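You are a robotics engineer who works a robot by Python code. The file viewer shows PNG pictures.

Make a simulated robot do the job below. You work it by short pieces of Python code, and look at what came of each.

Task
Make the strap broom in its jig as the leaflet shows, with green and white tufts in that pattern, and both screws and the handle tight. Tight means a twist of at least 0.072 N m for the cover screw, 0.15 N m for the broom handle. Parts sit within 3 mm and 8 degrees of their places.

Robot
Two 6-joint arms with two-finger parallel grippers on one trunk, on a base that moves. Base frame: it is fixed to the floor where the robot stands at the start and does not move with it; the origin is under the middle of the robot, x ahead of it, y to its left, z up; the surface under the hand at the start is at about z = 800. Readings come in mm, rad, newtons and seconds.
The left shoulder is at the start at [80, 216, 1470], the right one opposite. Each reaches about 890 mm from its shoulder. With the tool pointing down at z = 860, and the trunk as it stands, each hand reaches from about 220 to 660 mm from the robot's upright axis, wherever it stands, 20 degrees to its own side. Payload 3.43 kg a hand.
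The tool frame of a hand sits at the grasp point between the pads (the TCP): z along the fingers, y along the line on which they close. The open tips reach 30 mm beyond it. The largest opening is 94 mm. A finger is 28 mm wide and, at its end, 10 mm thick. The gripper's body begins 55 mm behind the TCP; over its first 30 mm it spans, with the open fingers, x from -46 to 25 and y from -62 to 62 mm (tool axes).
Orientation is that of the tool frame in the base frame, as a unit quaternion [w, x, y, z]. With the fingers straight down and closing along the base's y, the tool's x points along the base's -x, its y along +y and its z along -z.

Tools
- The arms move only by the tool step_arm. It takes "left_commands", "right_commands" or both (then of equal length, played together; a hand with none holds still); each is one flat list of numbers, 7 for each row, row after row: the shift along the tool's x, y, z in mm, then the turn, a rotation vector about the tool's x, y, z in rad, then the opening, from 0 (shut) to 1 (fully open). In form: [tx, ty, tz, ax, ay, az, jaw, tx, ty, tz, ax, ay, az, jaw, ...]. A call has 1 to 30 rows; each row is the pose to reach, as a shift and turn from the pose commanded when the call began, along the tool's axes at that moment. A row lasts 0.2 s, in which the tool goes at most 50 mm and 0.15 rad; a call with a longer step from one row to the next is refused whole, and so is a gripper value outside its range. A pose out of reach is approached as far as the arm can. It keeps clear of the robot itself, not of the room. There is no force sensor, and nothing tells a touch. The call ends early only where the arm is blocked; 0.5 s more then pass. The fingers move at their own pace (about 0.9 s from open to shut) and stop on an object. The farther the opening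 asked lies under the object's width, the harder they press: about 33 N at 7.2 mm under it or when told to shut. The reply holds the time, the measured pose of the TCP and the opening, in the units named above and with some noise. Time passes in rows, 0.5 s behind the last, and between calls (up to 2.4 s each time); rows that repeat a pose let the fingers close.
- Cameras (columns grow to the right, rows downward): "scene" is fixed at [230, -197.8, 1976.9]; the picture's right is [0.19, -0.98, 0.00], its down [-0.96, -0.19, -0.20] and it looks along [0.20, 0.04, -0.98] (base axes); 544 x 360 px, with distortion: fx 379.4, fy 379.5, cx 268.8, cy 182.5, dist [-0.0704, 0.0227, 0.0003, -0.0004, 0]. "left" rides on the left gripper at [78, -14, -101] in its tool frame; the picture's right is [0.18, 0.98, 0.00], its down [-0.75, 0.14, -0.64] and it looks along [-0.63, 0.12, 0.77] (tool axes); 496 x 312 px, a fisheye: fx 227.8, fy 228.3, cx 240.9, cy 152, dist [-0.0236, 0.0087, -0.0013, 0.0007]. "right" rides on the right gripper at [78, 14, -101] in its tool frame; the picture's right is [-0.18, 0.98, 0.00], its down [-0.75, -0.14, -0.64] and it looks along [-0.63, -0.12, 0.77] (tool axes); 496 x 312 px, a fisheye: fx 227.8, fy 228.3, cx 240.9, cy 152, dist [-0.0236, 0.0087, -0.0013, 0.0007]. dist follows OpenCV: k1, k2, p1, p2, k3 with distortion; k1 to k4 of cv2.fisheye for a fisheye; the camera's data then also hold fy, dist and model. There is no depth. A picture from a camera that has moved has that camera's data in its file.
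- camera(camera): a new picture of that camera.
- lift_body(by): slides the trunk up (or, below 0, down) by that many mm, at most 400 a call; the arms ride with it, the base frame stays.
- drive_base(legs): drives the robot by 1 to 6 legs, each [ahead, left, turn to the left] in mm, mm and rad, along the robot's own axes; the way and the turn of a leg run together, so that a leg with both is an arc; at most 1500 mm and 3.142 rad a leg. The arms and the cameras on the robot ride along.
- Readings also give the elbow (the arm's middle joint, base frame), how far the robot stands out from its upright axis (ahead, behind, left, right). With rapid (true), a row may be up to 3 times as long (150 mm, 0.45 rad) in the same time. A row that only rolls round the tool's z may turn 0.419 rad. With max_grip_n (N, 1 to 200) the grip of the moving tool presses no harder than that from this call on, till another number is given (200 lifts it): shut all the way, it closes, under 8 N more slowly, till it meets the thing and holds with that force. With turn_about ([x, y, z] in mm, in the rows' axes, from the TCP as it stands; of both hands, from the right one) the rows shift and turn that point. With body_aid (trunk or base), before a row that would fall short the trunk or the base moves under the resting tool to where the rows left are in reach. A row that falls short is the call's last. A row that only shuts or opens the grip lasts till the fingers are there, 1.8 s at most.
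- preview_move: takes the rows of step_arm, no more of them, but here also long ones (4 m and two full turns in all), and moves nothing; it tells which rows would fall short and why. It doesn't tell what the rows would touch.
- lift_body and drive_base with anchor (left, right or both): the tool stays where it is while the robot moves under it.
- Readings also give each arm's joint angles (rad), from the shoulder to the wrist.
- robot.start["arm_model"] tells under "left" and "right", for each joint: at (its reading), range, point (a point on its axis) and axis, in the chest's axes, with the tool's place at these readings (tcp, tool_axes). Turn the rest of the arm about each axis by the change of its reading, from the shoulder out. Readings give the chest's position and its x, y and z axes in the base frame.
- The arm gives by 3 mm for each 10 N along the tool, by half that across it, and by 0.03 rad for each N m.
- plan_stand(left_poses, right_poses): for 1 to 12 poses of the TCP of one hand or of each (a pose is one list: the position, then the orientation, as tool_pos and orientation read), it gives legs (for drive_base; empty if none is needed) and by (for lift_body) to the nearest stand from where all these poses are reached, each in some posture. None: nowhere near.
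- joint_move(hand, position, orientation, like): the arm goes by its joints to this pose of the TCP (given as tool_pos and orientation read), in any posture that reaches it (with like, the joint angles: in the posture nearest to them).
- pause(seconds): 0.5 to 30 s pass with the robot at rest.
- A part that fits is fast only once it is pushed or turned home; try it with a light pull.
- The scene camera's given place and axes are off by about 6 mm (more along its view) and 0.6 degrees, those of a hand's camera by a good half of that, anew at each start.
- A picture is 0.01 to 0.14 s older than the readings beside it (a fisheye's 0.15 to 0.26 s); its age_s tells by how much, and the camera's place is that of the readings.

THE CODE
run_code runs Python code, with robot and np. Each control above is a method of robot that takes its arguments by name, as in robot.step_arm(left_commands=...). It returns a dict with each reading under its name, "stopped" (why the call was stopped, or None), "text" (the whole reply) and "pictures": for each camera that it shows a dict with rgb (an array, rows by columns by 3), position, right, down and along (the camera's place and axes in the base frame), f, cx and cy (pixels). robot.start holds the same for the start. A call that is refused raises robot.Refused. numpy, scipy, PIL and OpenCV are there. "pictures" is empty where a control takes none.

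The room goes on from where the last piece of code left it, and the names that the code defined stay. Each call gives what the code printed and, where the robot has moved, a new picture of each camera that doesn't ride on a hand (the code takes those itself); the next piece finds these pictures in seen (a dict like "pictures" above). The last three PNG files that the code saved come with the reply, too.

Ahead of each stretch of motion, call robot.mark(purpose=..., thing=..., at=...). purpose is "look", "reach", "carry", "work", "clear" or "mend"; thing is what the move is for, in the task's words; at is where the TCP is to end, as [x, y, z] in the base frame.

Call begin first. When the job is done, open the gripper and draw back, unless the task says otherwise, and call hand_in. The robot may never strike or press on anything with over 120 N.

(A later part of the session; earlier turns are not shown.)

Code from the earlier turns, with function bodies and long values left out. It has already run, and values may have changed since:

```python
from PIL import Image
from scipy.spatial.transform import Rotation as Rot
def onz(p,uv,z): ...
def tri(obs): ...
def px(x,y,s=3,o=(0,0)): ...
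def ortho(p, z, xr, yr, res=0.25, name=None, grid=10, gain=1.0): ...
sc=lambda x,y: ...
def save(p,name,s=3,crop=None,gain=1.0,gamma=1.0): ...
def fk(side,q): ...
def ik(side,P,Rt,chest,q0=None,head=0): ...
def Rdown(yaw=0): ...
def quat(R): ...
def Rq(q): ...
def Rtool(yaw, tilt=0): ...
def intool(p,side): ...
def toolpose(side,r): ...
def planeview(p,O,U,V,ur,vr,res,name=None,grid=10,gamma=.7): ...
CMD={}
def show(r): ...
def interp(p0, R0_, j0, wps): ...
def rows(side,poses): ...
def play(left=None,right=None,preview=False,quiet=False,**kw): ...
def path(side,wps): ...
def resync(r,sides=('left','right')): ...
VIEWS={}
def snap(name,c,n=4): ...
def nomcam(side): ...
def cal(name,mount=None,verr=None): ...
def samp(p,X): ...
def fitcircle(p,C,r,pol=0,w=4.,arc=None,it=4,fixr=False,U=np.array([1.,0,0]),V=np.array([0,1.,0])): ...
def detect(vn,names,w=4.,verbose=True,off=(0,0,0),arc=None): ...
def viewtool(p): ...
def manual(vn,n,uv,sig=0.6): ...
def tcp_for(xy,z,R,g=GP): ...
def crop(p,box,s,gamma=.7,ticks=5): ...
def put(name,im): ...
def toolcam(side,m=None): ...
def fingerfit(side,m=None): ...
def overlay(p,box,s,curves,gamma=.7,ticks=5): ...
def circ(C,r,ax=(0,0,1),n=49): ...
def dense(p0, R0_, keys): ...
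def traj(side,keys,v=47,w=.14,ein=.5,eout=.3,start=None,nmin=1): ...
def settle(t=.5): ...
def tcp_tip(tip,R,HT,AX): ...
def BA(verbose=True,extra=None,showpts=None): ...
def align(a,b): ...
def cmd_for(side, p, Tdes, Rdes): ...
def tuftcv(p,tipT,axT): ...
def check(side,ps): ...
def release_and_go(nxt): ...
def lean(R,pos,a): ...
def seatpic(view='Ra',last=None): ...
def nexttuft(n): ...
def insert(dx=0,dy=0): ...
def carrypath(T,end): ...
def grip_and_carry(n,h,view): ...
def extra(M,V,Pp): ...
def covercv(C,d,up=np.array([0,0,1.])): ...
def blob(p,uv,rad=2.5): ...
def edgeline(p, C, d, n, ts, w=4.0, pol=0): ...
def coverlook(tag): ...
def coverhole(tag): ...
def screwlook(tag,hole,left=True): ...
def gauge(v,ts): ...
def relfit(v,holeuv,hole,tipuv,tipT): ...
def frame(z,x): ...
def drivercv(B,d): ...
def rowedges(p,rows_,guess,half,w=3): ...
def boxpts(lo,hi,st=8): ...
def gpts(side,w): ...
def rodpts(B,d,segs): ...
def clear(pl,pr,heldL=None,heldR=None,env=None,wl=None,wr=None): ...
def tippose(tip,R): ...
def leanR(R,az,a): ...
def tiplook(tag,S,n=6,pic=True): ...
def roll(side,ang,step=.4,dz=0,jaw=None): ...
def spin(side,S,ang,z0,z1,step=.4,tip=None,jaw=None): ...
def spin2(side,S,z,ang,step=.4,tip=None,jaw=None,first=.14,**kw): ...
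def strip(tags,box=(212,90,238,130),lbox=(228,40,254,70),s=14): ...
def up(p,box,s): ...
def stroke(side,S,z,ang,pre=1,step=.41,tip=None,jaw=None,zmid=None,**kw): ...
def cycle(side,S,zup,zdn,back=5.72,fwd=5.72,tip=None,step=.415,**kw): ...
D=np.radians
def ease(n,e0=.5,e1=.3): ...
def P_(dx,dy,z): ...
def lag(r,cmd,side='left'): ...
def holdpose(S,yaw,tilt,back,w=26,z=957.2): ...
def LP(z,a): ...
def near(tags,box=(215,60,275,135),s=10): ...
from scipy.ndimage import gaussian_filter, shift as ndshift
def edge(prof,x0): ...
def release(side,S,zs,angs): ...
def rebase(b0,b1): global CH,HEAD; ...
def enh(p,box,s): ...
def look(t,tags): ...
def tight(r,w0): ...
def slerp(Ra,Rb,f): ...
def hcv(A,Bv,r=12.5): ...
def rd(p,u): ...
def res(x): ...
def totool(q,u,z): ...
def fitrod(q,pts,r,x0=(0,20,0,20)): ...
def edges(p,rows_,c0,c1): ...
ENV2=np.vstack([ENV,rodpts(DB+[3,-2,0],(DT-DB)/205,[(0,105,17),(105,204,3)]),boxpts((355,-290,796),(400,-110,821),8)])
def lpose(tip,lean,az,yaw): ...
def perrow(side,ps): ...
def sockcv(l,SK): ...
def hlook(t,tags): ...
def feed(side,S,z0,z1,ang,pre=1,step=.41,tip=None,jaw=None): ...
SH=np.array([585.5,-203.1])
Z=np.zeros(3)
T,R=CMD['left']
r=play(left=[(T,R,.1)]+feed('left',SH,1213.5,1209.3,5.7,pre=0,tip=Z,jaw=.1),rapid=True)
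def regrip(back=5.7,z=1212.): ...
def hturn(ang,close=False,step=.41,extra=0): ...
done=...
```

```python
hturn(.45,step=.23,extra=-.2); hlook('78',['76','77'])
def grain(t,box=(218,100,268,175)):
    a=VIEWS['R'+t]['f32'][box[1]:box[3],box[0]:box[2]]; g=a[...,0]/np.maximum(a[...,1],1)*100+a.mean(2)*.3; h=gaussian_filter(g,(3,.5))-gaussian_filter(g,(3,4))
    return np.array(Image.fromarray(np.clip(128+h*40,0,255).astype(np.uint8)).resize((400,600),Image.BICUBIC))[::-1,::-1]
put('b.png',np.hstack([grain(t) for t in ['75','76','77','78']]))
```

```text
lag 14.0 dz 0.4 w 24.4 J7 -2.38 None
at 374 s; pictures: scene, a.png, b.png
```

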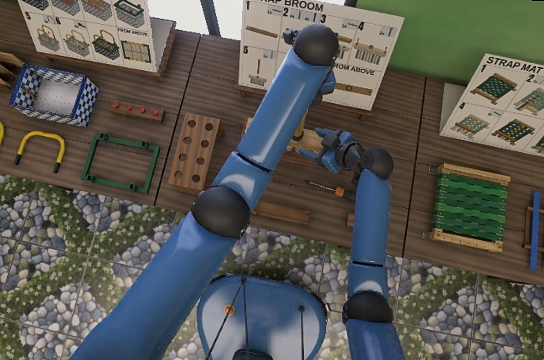

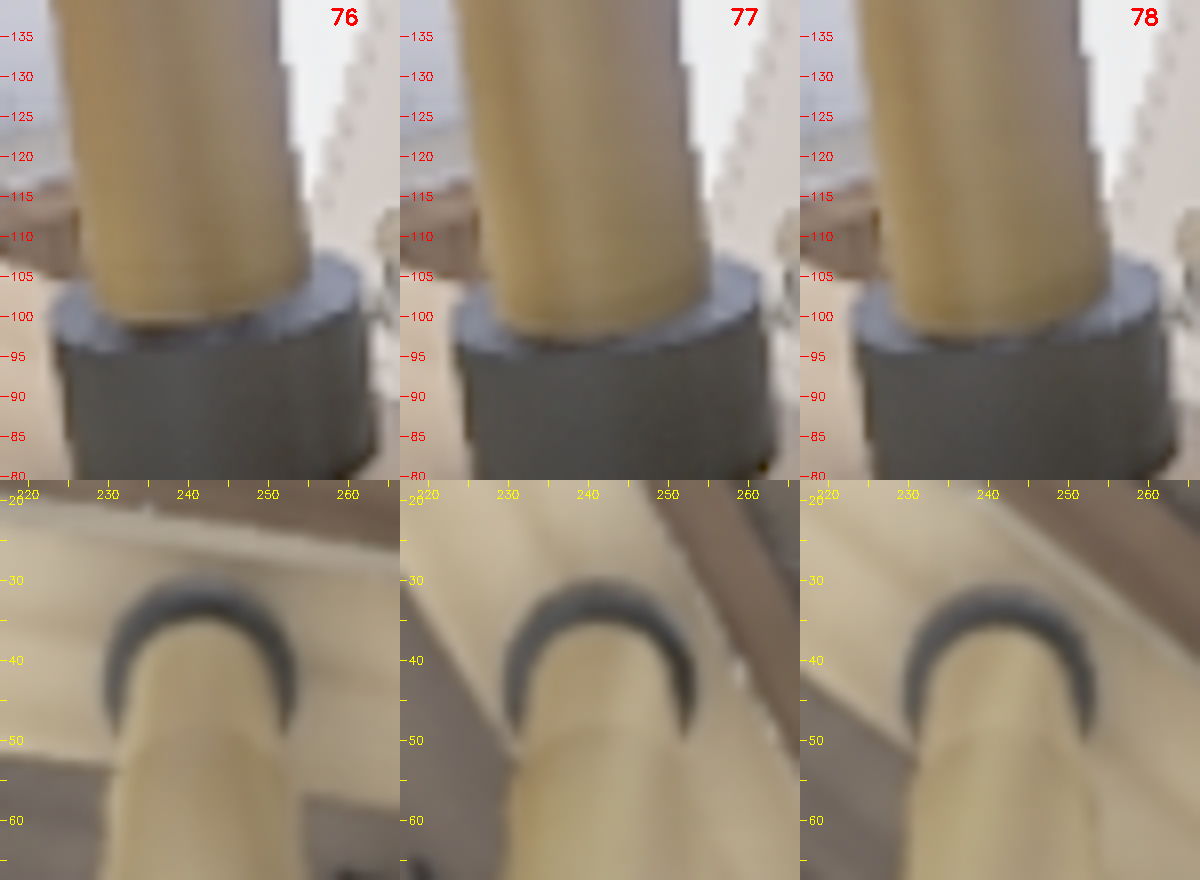

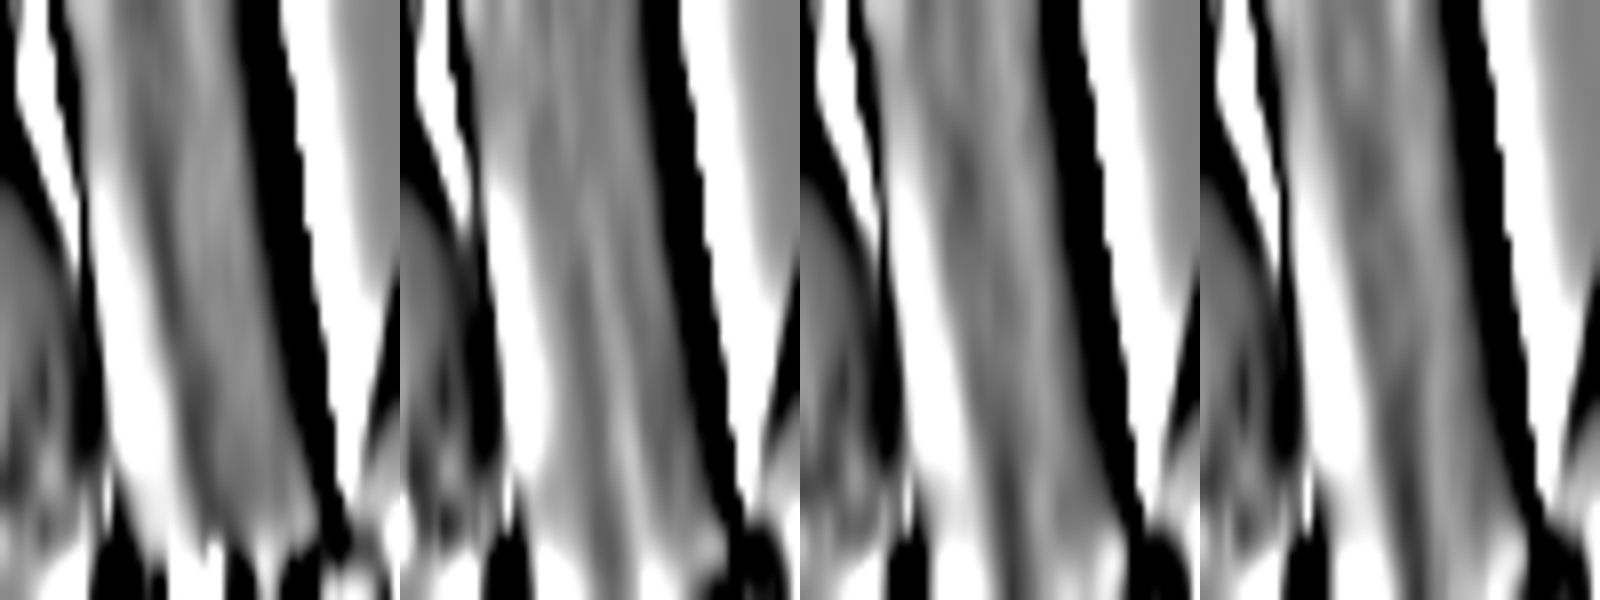

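```python
T,R=CMD['left']; Tr,Rr=CMD['right']; print(T,R[:,0])
ENV3=np.vstack([ENV2,rodpts(np.array([584.5,-202.2,977]),np.array([0,0,1.]),[(0,273,12.2)])])
out=np.array([np.cos(D(-15)),np.sin(D(-15)),0]); ax=np.cross([0,0,-1.],out)
def LR(a): return Rot.from_rotvec(ax*a).as_matrix()@R
print(LR(.3)[:,2])
xd=R[:,0]*[1,1,0]
PL=traj('left',[(T-38*xd+[0,0,-2],LR(D(4)),.85,15),(T-62*xd+[-10,12,-6],LR(D(10)),.85,20),(np.array([455,-150,1175.]),LR(D(22)),.85)],v=36)
Re=Rtool(D(28),D(48)); Te=np.array([452,-310,1022.])
PR=traj('right',[(Tr-np.array([30,35,-16]),slerp(Rr,Re,.25),.66,20),(Te,Re,.66)],nmin=len(PL))
PL=[(T,R,.85)]+PL; PR=[(Tr,Rr,.66)]+PR
perrow('left',PL); perrow('right',PR); clear(PL,PR,env=ENV3)
```

```text
[ 585.5  -203.1  1208.38] [0.92 0.4  0.  ]
[ 0.29 -0.08 -0.96]
[0.11 0.07 0.02 0.   0.01 0.04 0.07 0.08]
[0.78 0.77 0.77 0.83 0.89 0.83 0.79 0.77]
hands / left-env / right-env / table
 [[ 83  84  85  88  95 100 103 105]
 [ 16  16  17  38  45  56  69  76]
 [ 31  40  48  53  59  70  78  81]
 [196 201 208 207 203 198 195 194]]
at 374 s; pictures: none, as the robot has not moved
```

```python
PL=traj('left',[(T-36*xd+[0,0,-1],LR(D(6)),.85,15),(T-60*xd+[-10,12,-6],LR(D(14)),.85,20),(np.array([455,-150,1172.]),LR(D(26)),.85)],v=36)
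PR=traj('right',[(Tr-np.array([30,35,-16]),slerp(Rr,Re,.25),.66,20),(Te,Re,.66)],nmin=len(PL))
assert check('left',PL) and check('right',PR); clear(PL,PR,env=ENV3)
robot.mark(purpose='clear',thing='broom handle',at=[455.,-150.,1172.])
r=play(left=[(T,R,.85)],quiet=True); print(r['left_width']); assert r['left_width']>70
r=play(left=PL,right=PR)
snap('R80','right',16); snap('L80','left',16); snap('S80','scene',10)
put('a.png',np.array(Image.fromarray(crop(VIEWS['R80'],(0,0,496,312),3.4,gamma=.6,ticks=0)[::-1,::-1])))
save(VIEWS['L80'],'b.png',3,gamma=.8); save(VIEWS['S80'],'c.png',3,gamma=.85)
```

```text
rows 7 margins [1.47 1.22 0.59 2.82 0.04 0.58] err 0.0 q end [-0.33  0.33  0.    1.98 -0.03 -1.85 -2.42]
rows 7 margins [1.74 1.11 0.77 2.2  0.77 1.96] err 0.0 q end [-0.13 -0.04  0.    1.79  0.32 -0.97 -0.43]
hands / left-env / right-env / table
 [[ 84  87  91  97 101 104 105]
 [ 17  20  38  43  55  69  75]
 [ 40  48  53  59  70  78  81]
 [201 208 207 203 198 195 194]]
80.7
left [ 453.  -151.2 1172.3] w 80.7 err [-2.  -1.2  0.3] [-1. -1. -0.] q [-0.337, 0.326, 0.0, 1.991, -0.031, -1.864, -2.414]
right [ 455.8 -308.6 1021.2] w 61.8 err [ 3.8  1.4 -0.8] [-5.  0. -0.] q [-0.131, -0.033, 0.0, 1.789, 0.312, -0.976, -0.426]
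t 377.0 stopped None base [-104.0, -210.3, 0.004] chest [-100.3, -209.8, 1501.9]
at 377 s; pictures: scene, a.png, b.png, c.png
```

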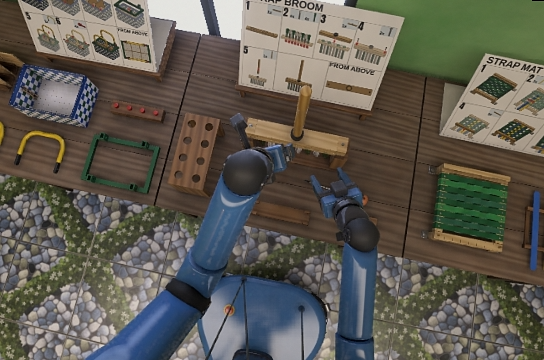

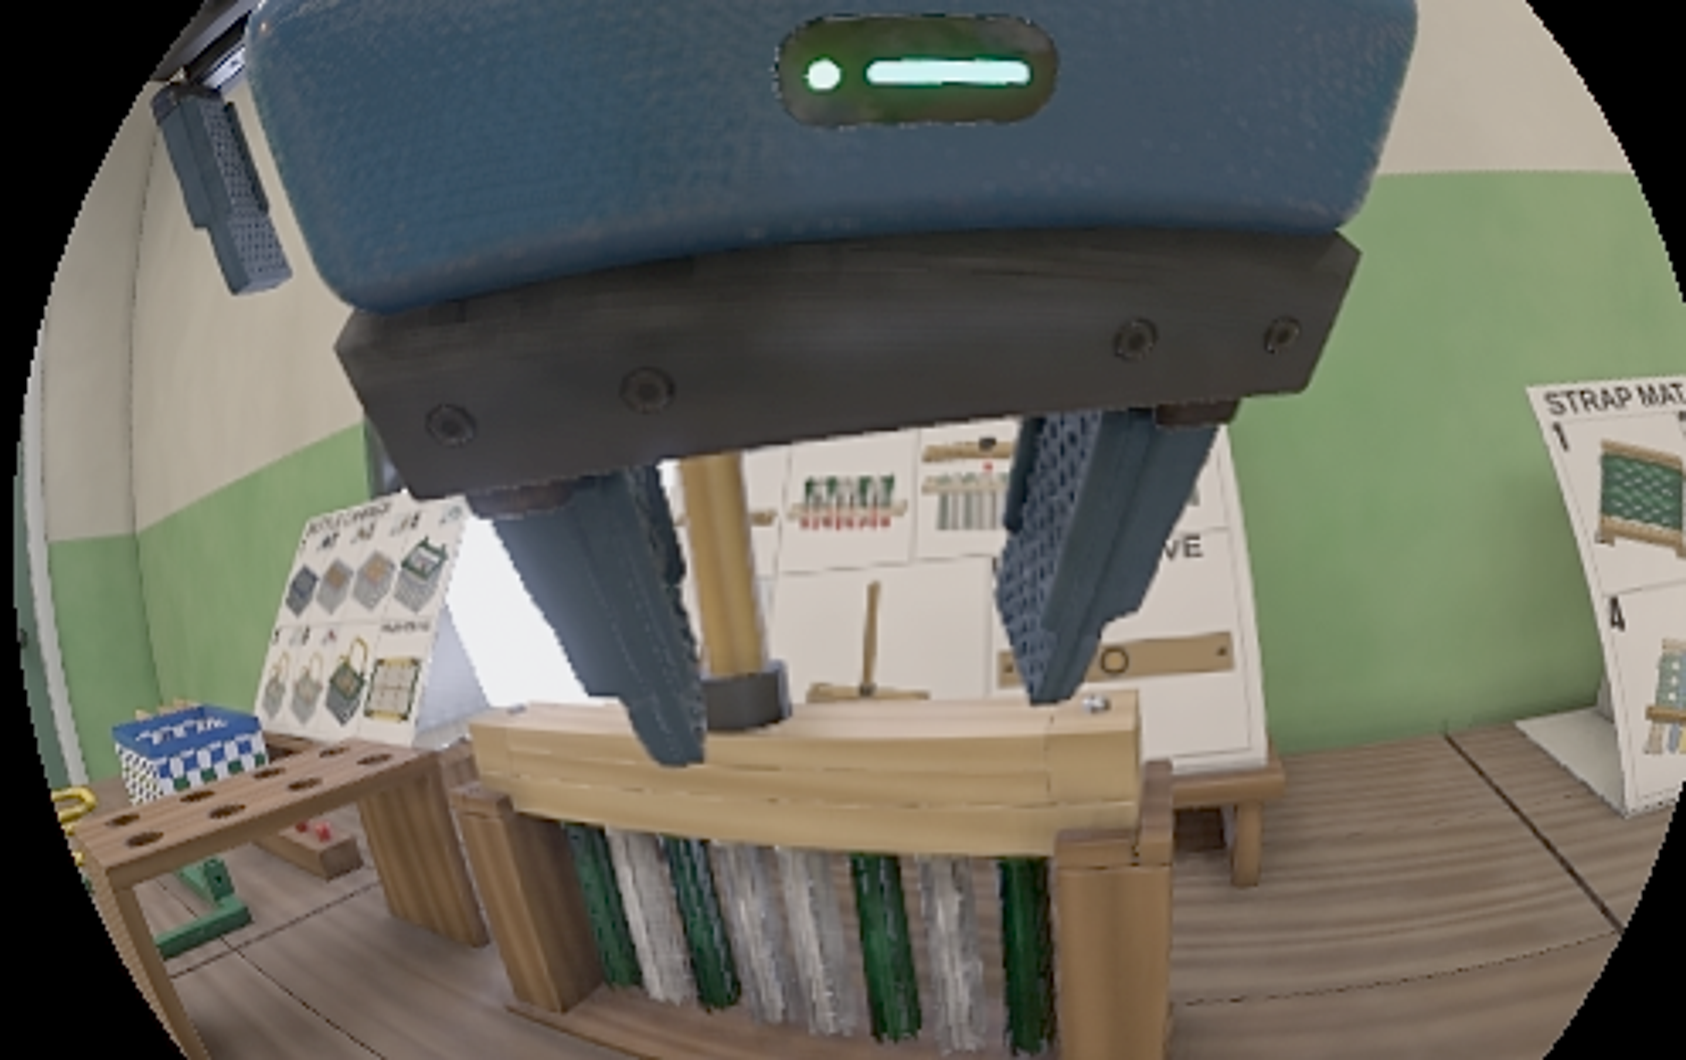

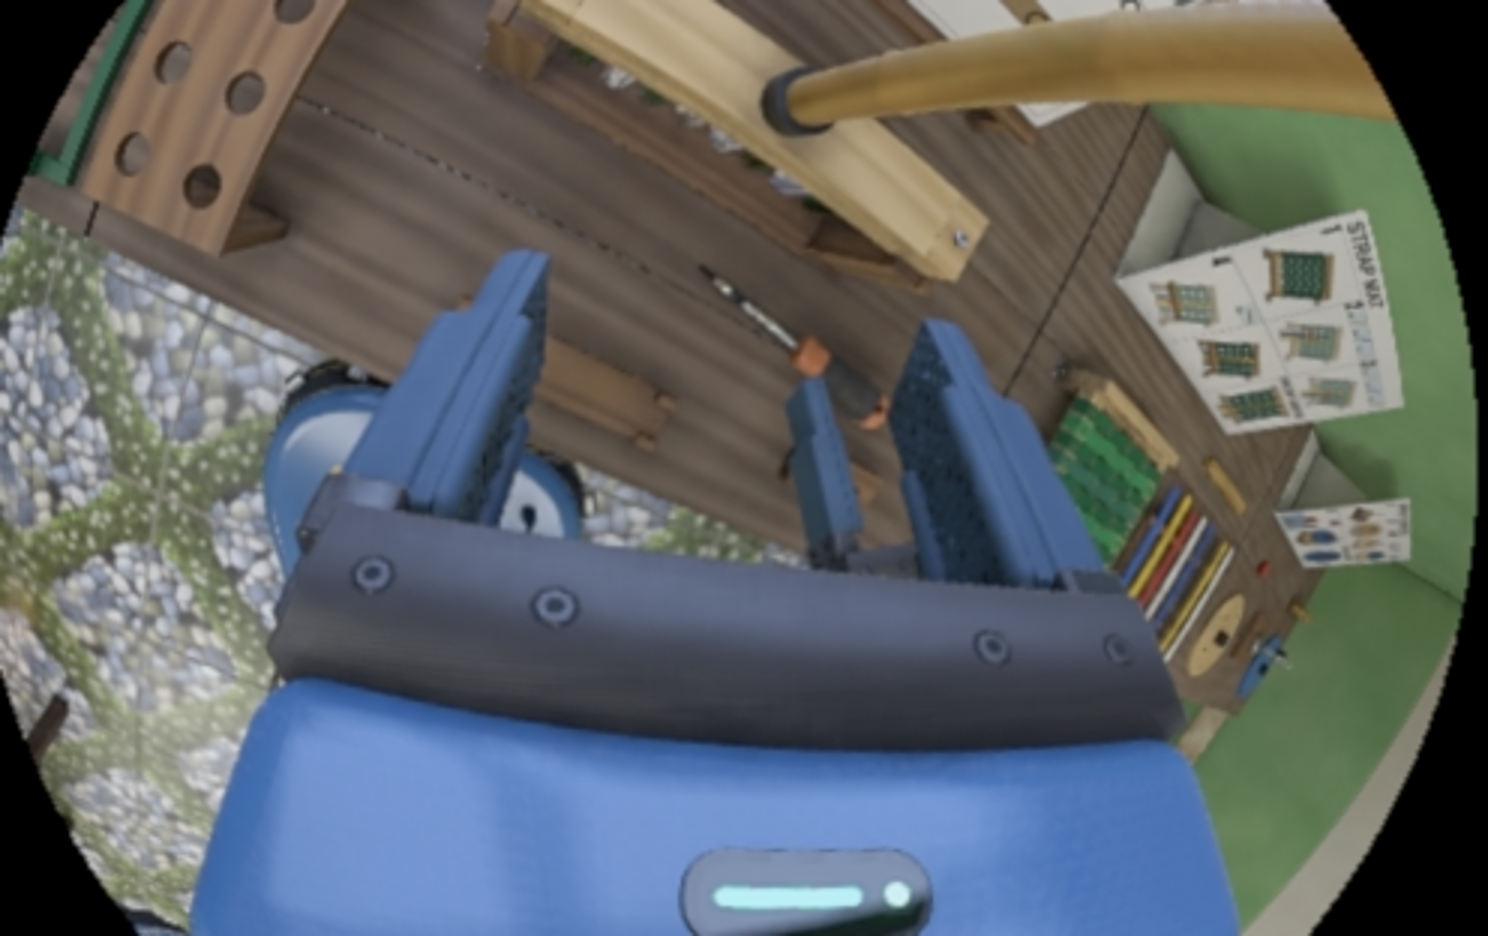

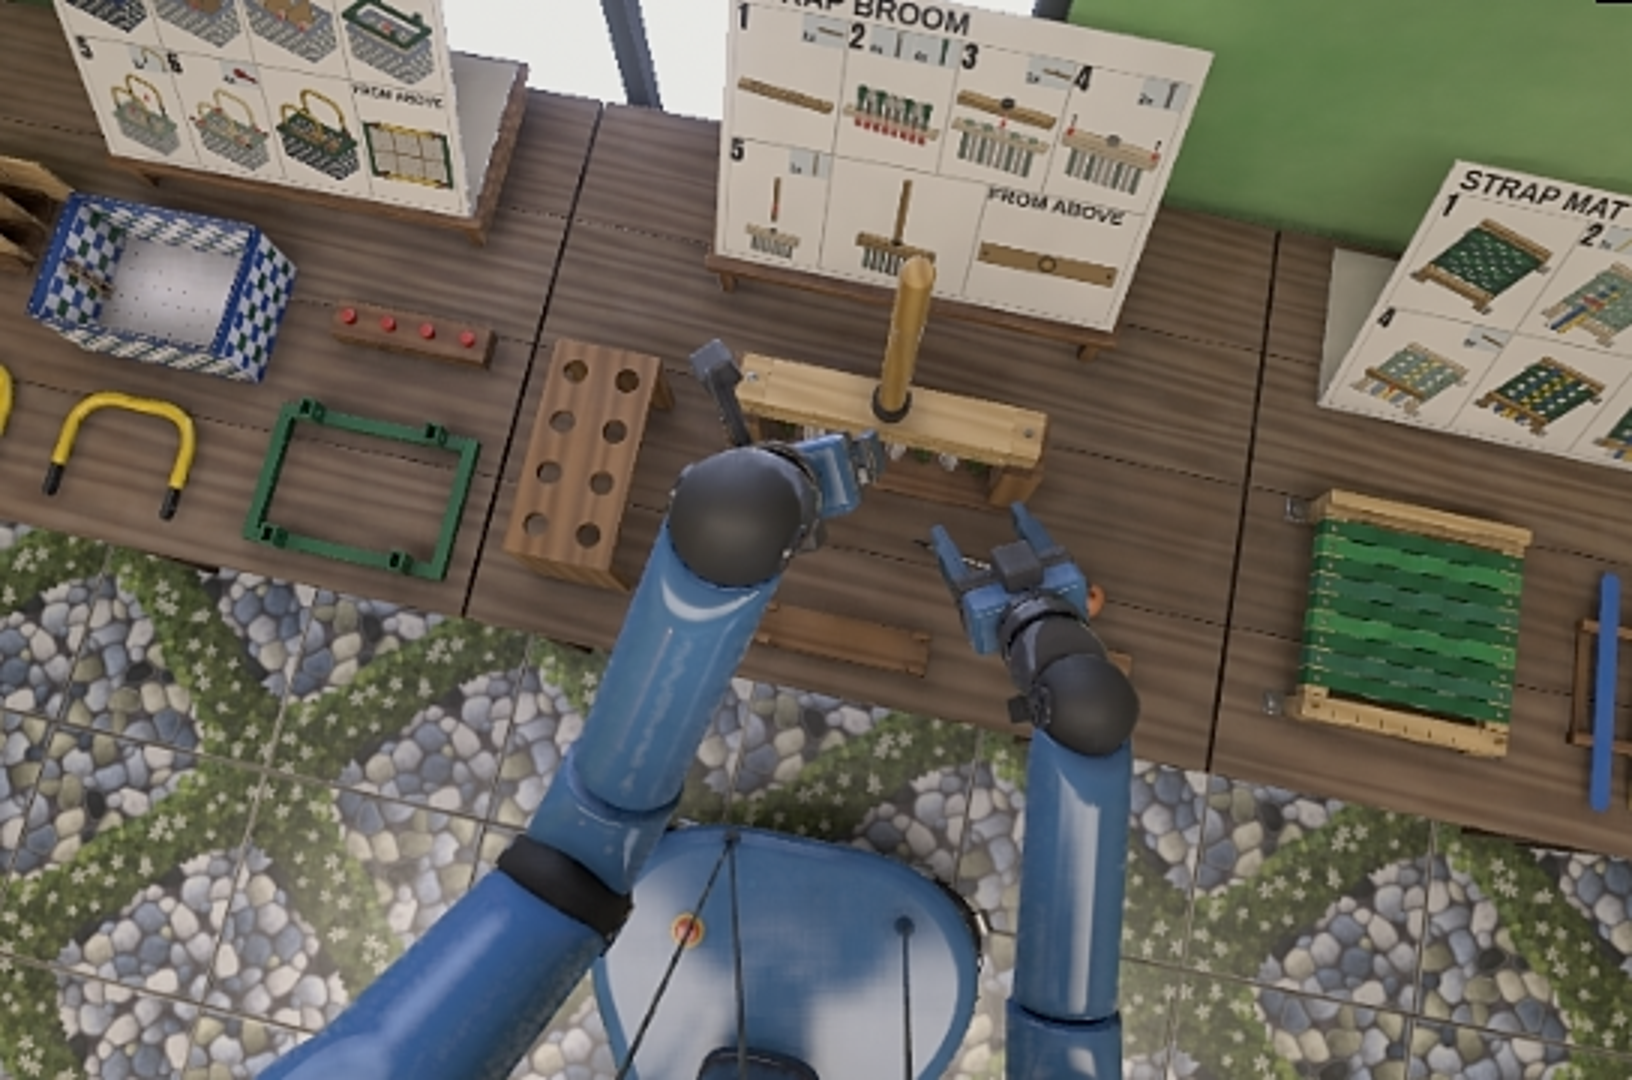

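```python
q=cal('R80'); s=cal('S80')
ln=lambda a,b:np.linspace(a,b,40)
cv=[(ln([559.5,-347,z],[559.5,-55,z]),c) for z,c in ((957.2,(255,0,0)),(933.2,(0,255,255)),(915,(255,0,255)))]+[(ln([584,-201.5,977],[584,-201.5,1249]),(0,255,0)),(circ([584,-201.5,1249],12),(0,255,0))]
put('a.png',overlay(q,(140,0,370,125),7.5,cv)[::-1,::-1].copy())
put('b.png',overlay(s,(240,75,360,170),11,cv[3:]+[cv[0]]))
s0=robot.start['pictures']['scene']['rgb']
put('c.png',np.array(Image.fromarray(np.vstack([s0[:270],VIEWS['S80']['rgb'][:270]])).resize((1360,1350),Image.BICUBIC)))
```

```text
at 377 s; pictures: a.png, b.png, c.png
```

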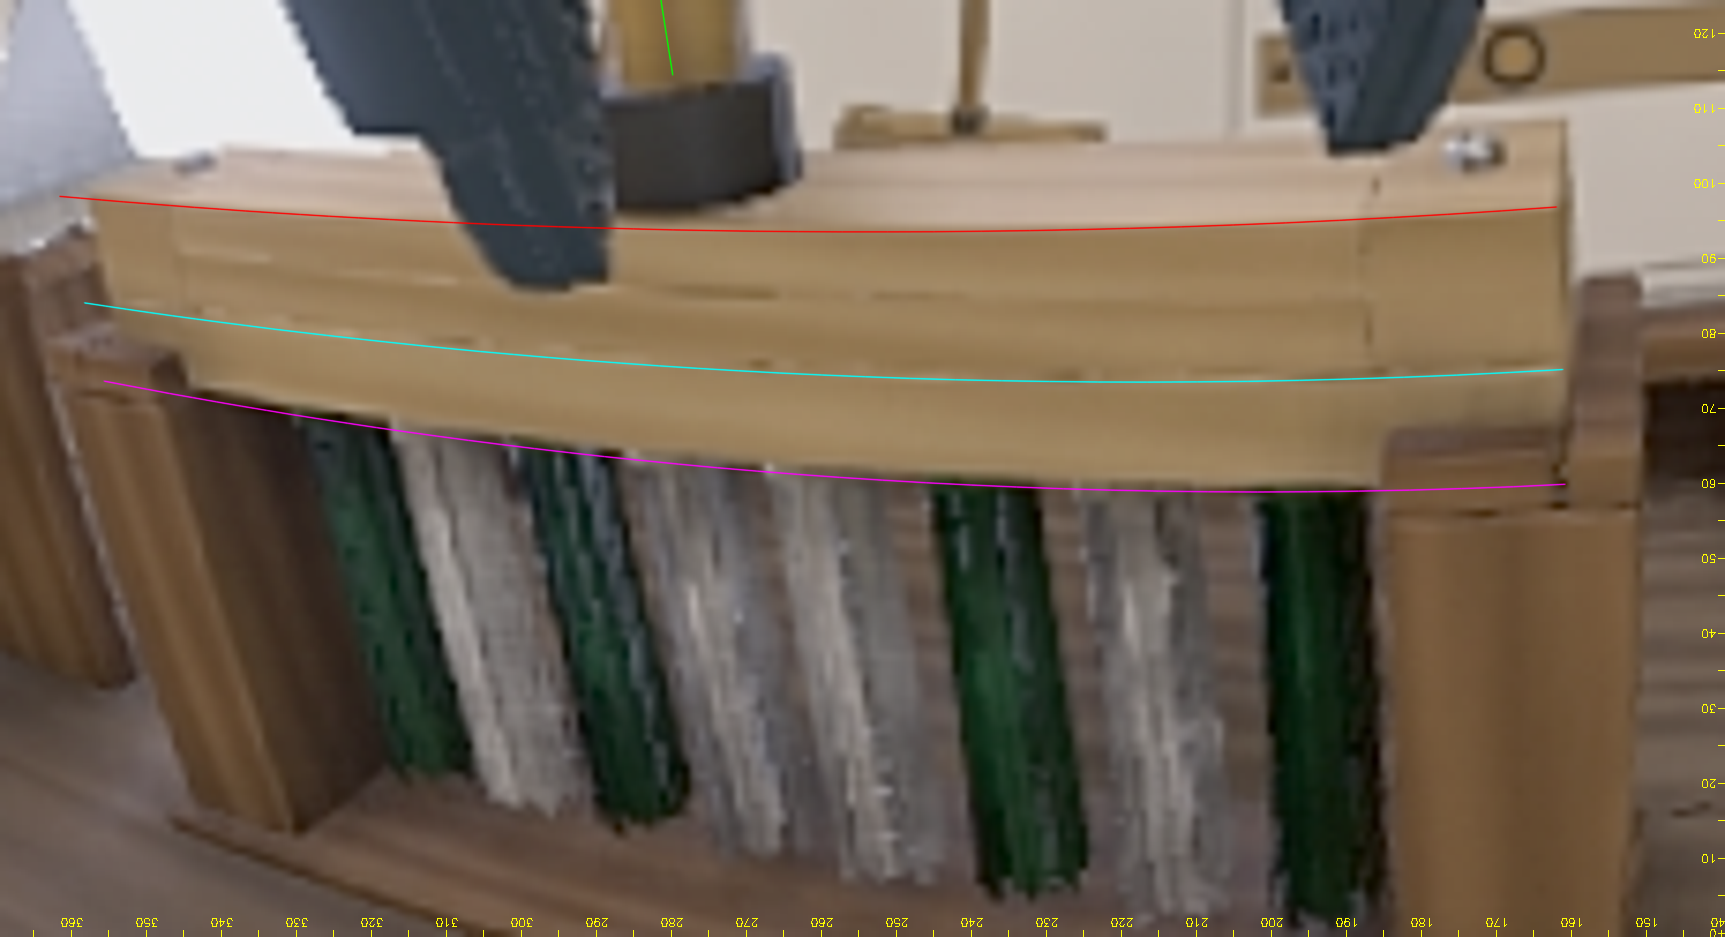

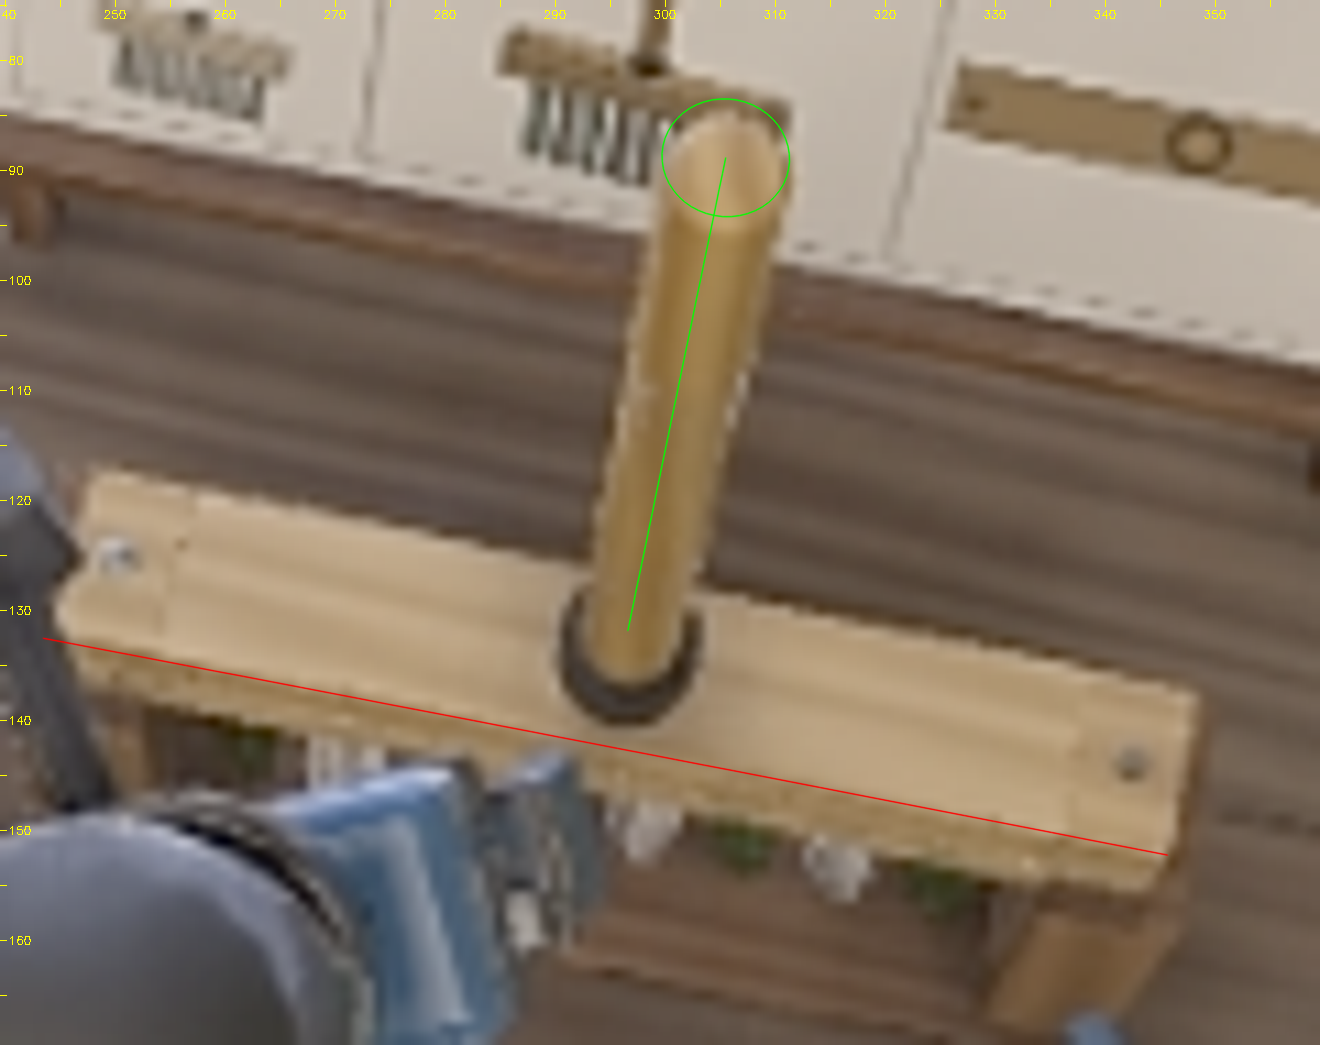

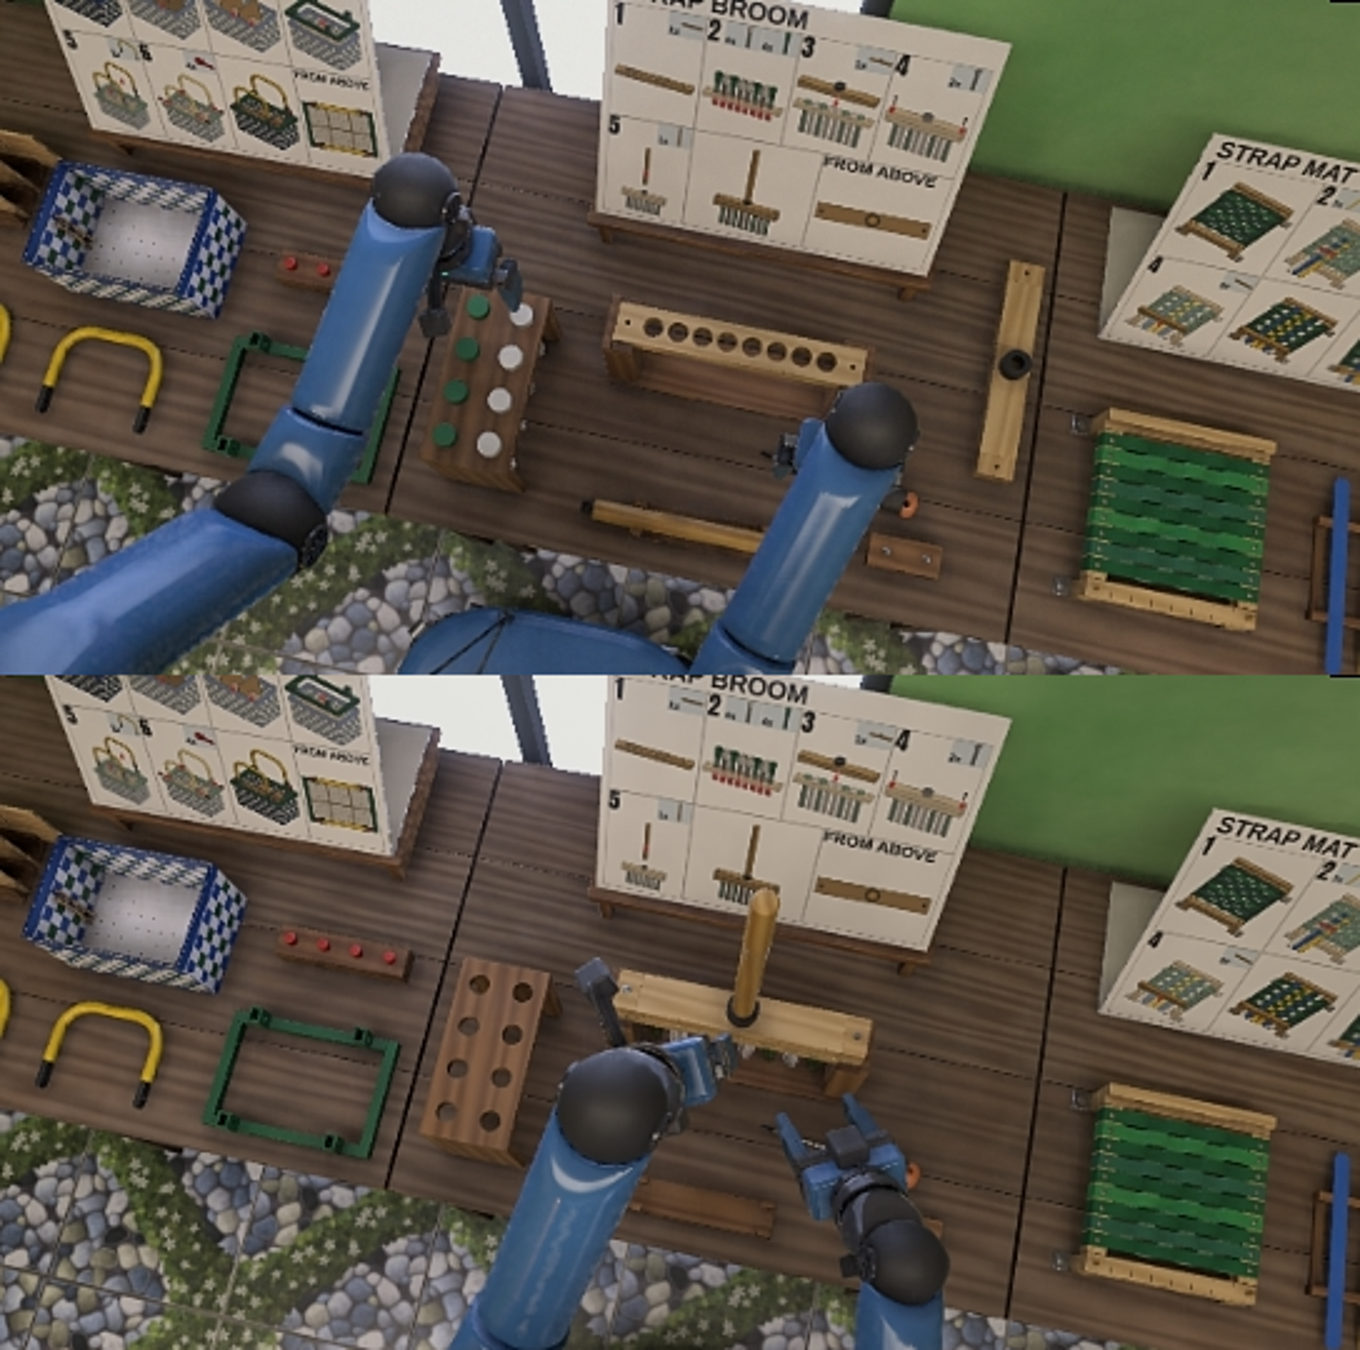

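Request:
hand_in()

```text
Handed in.
```

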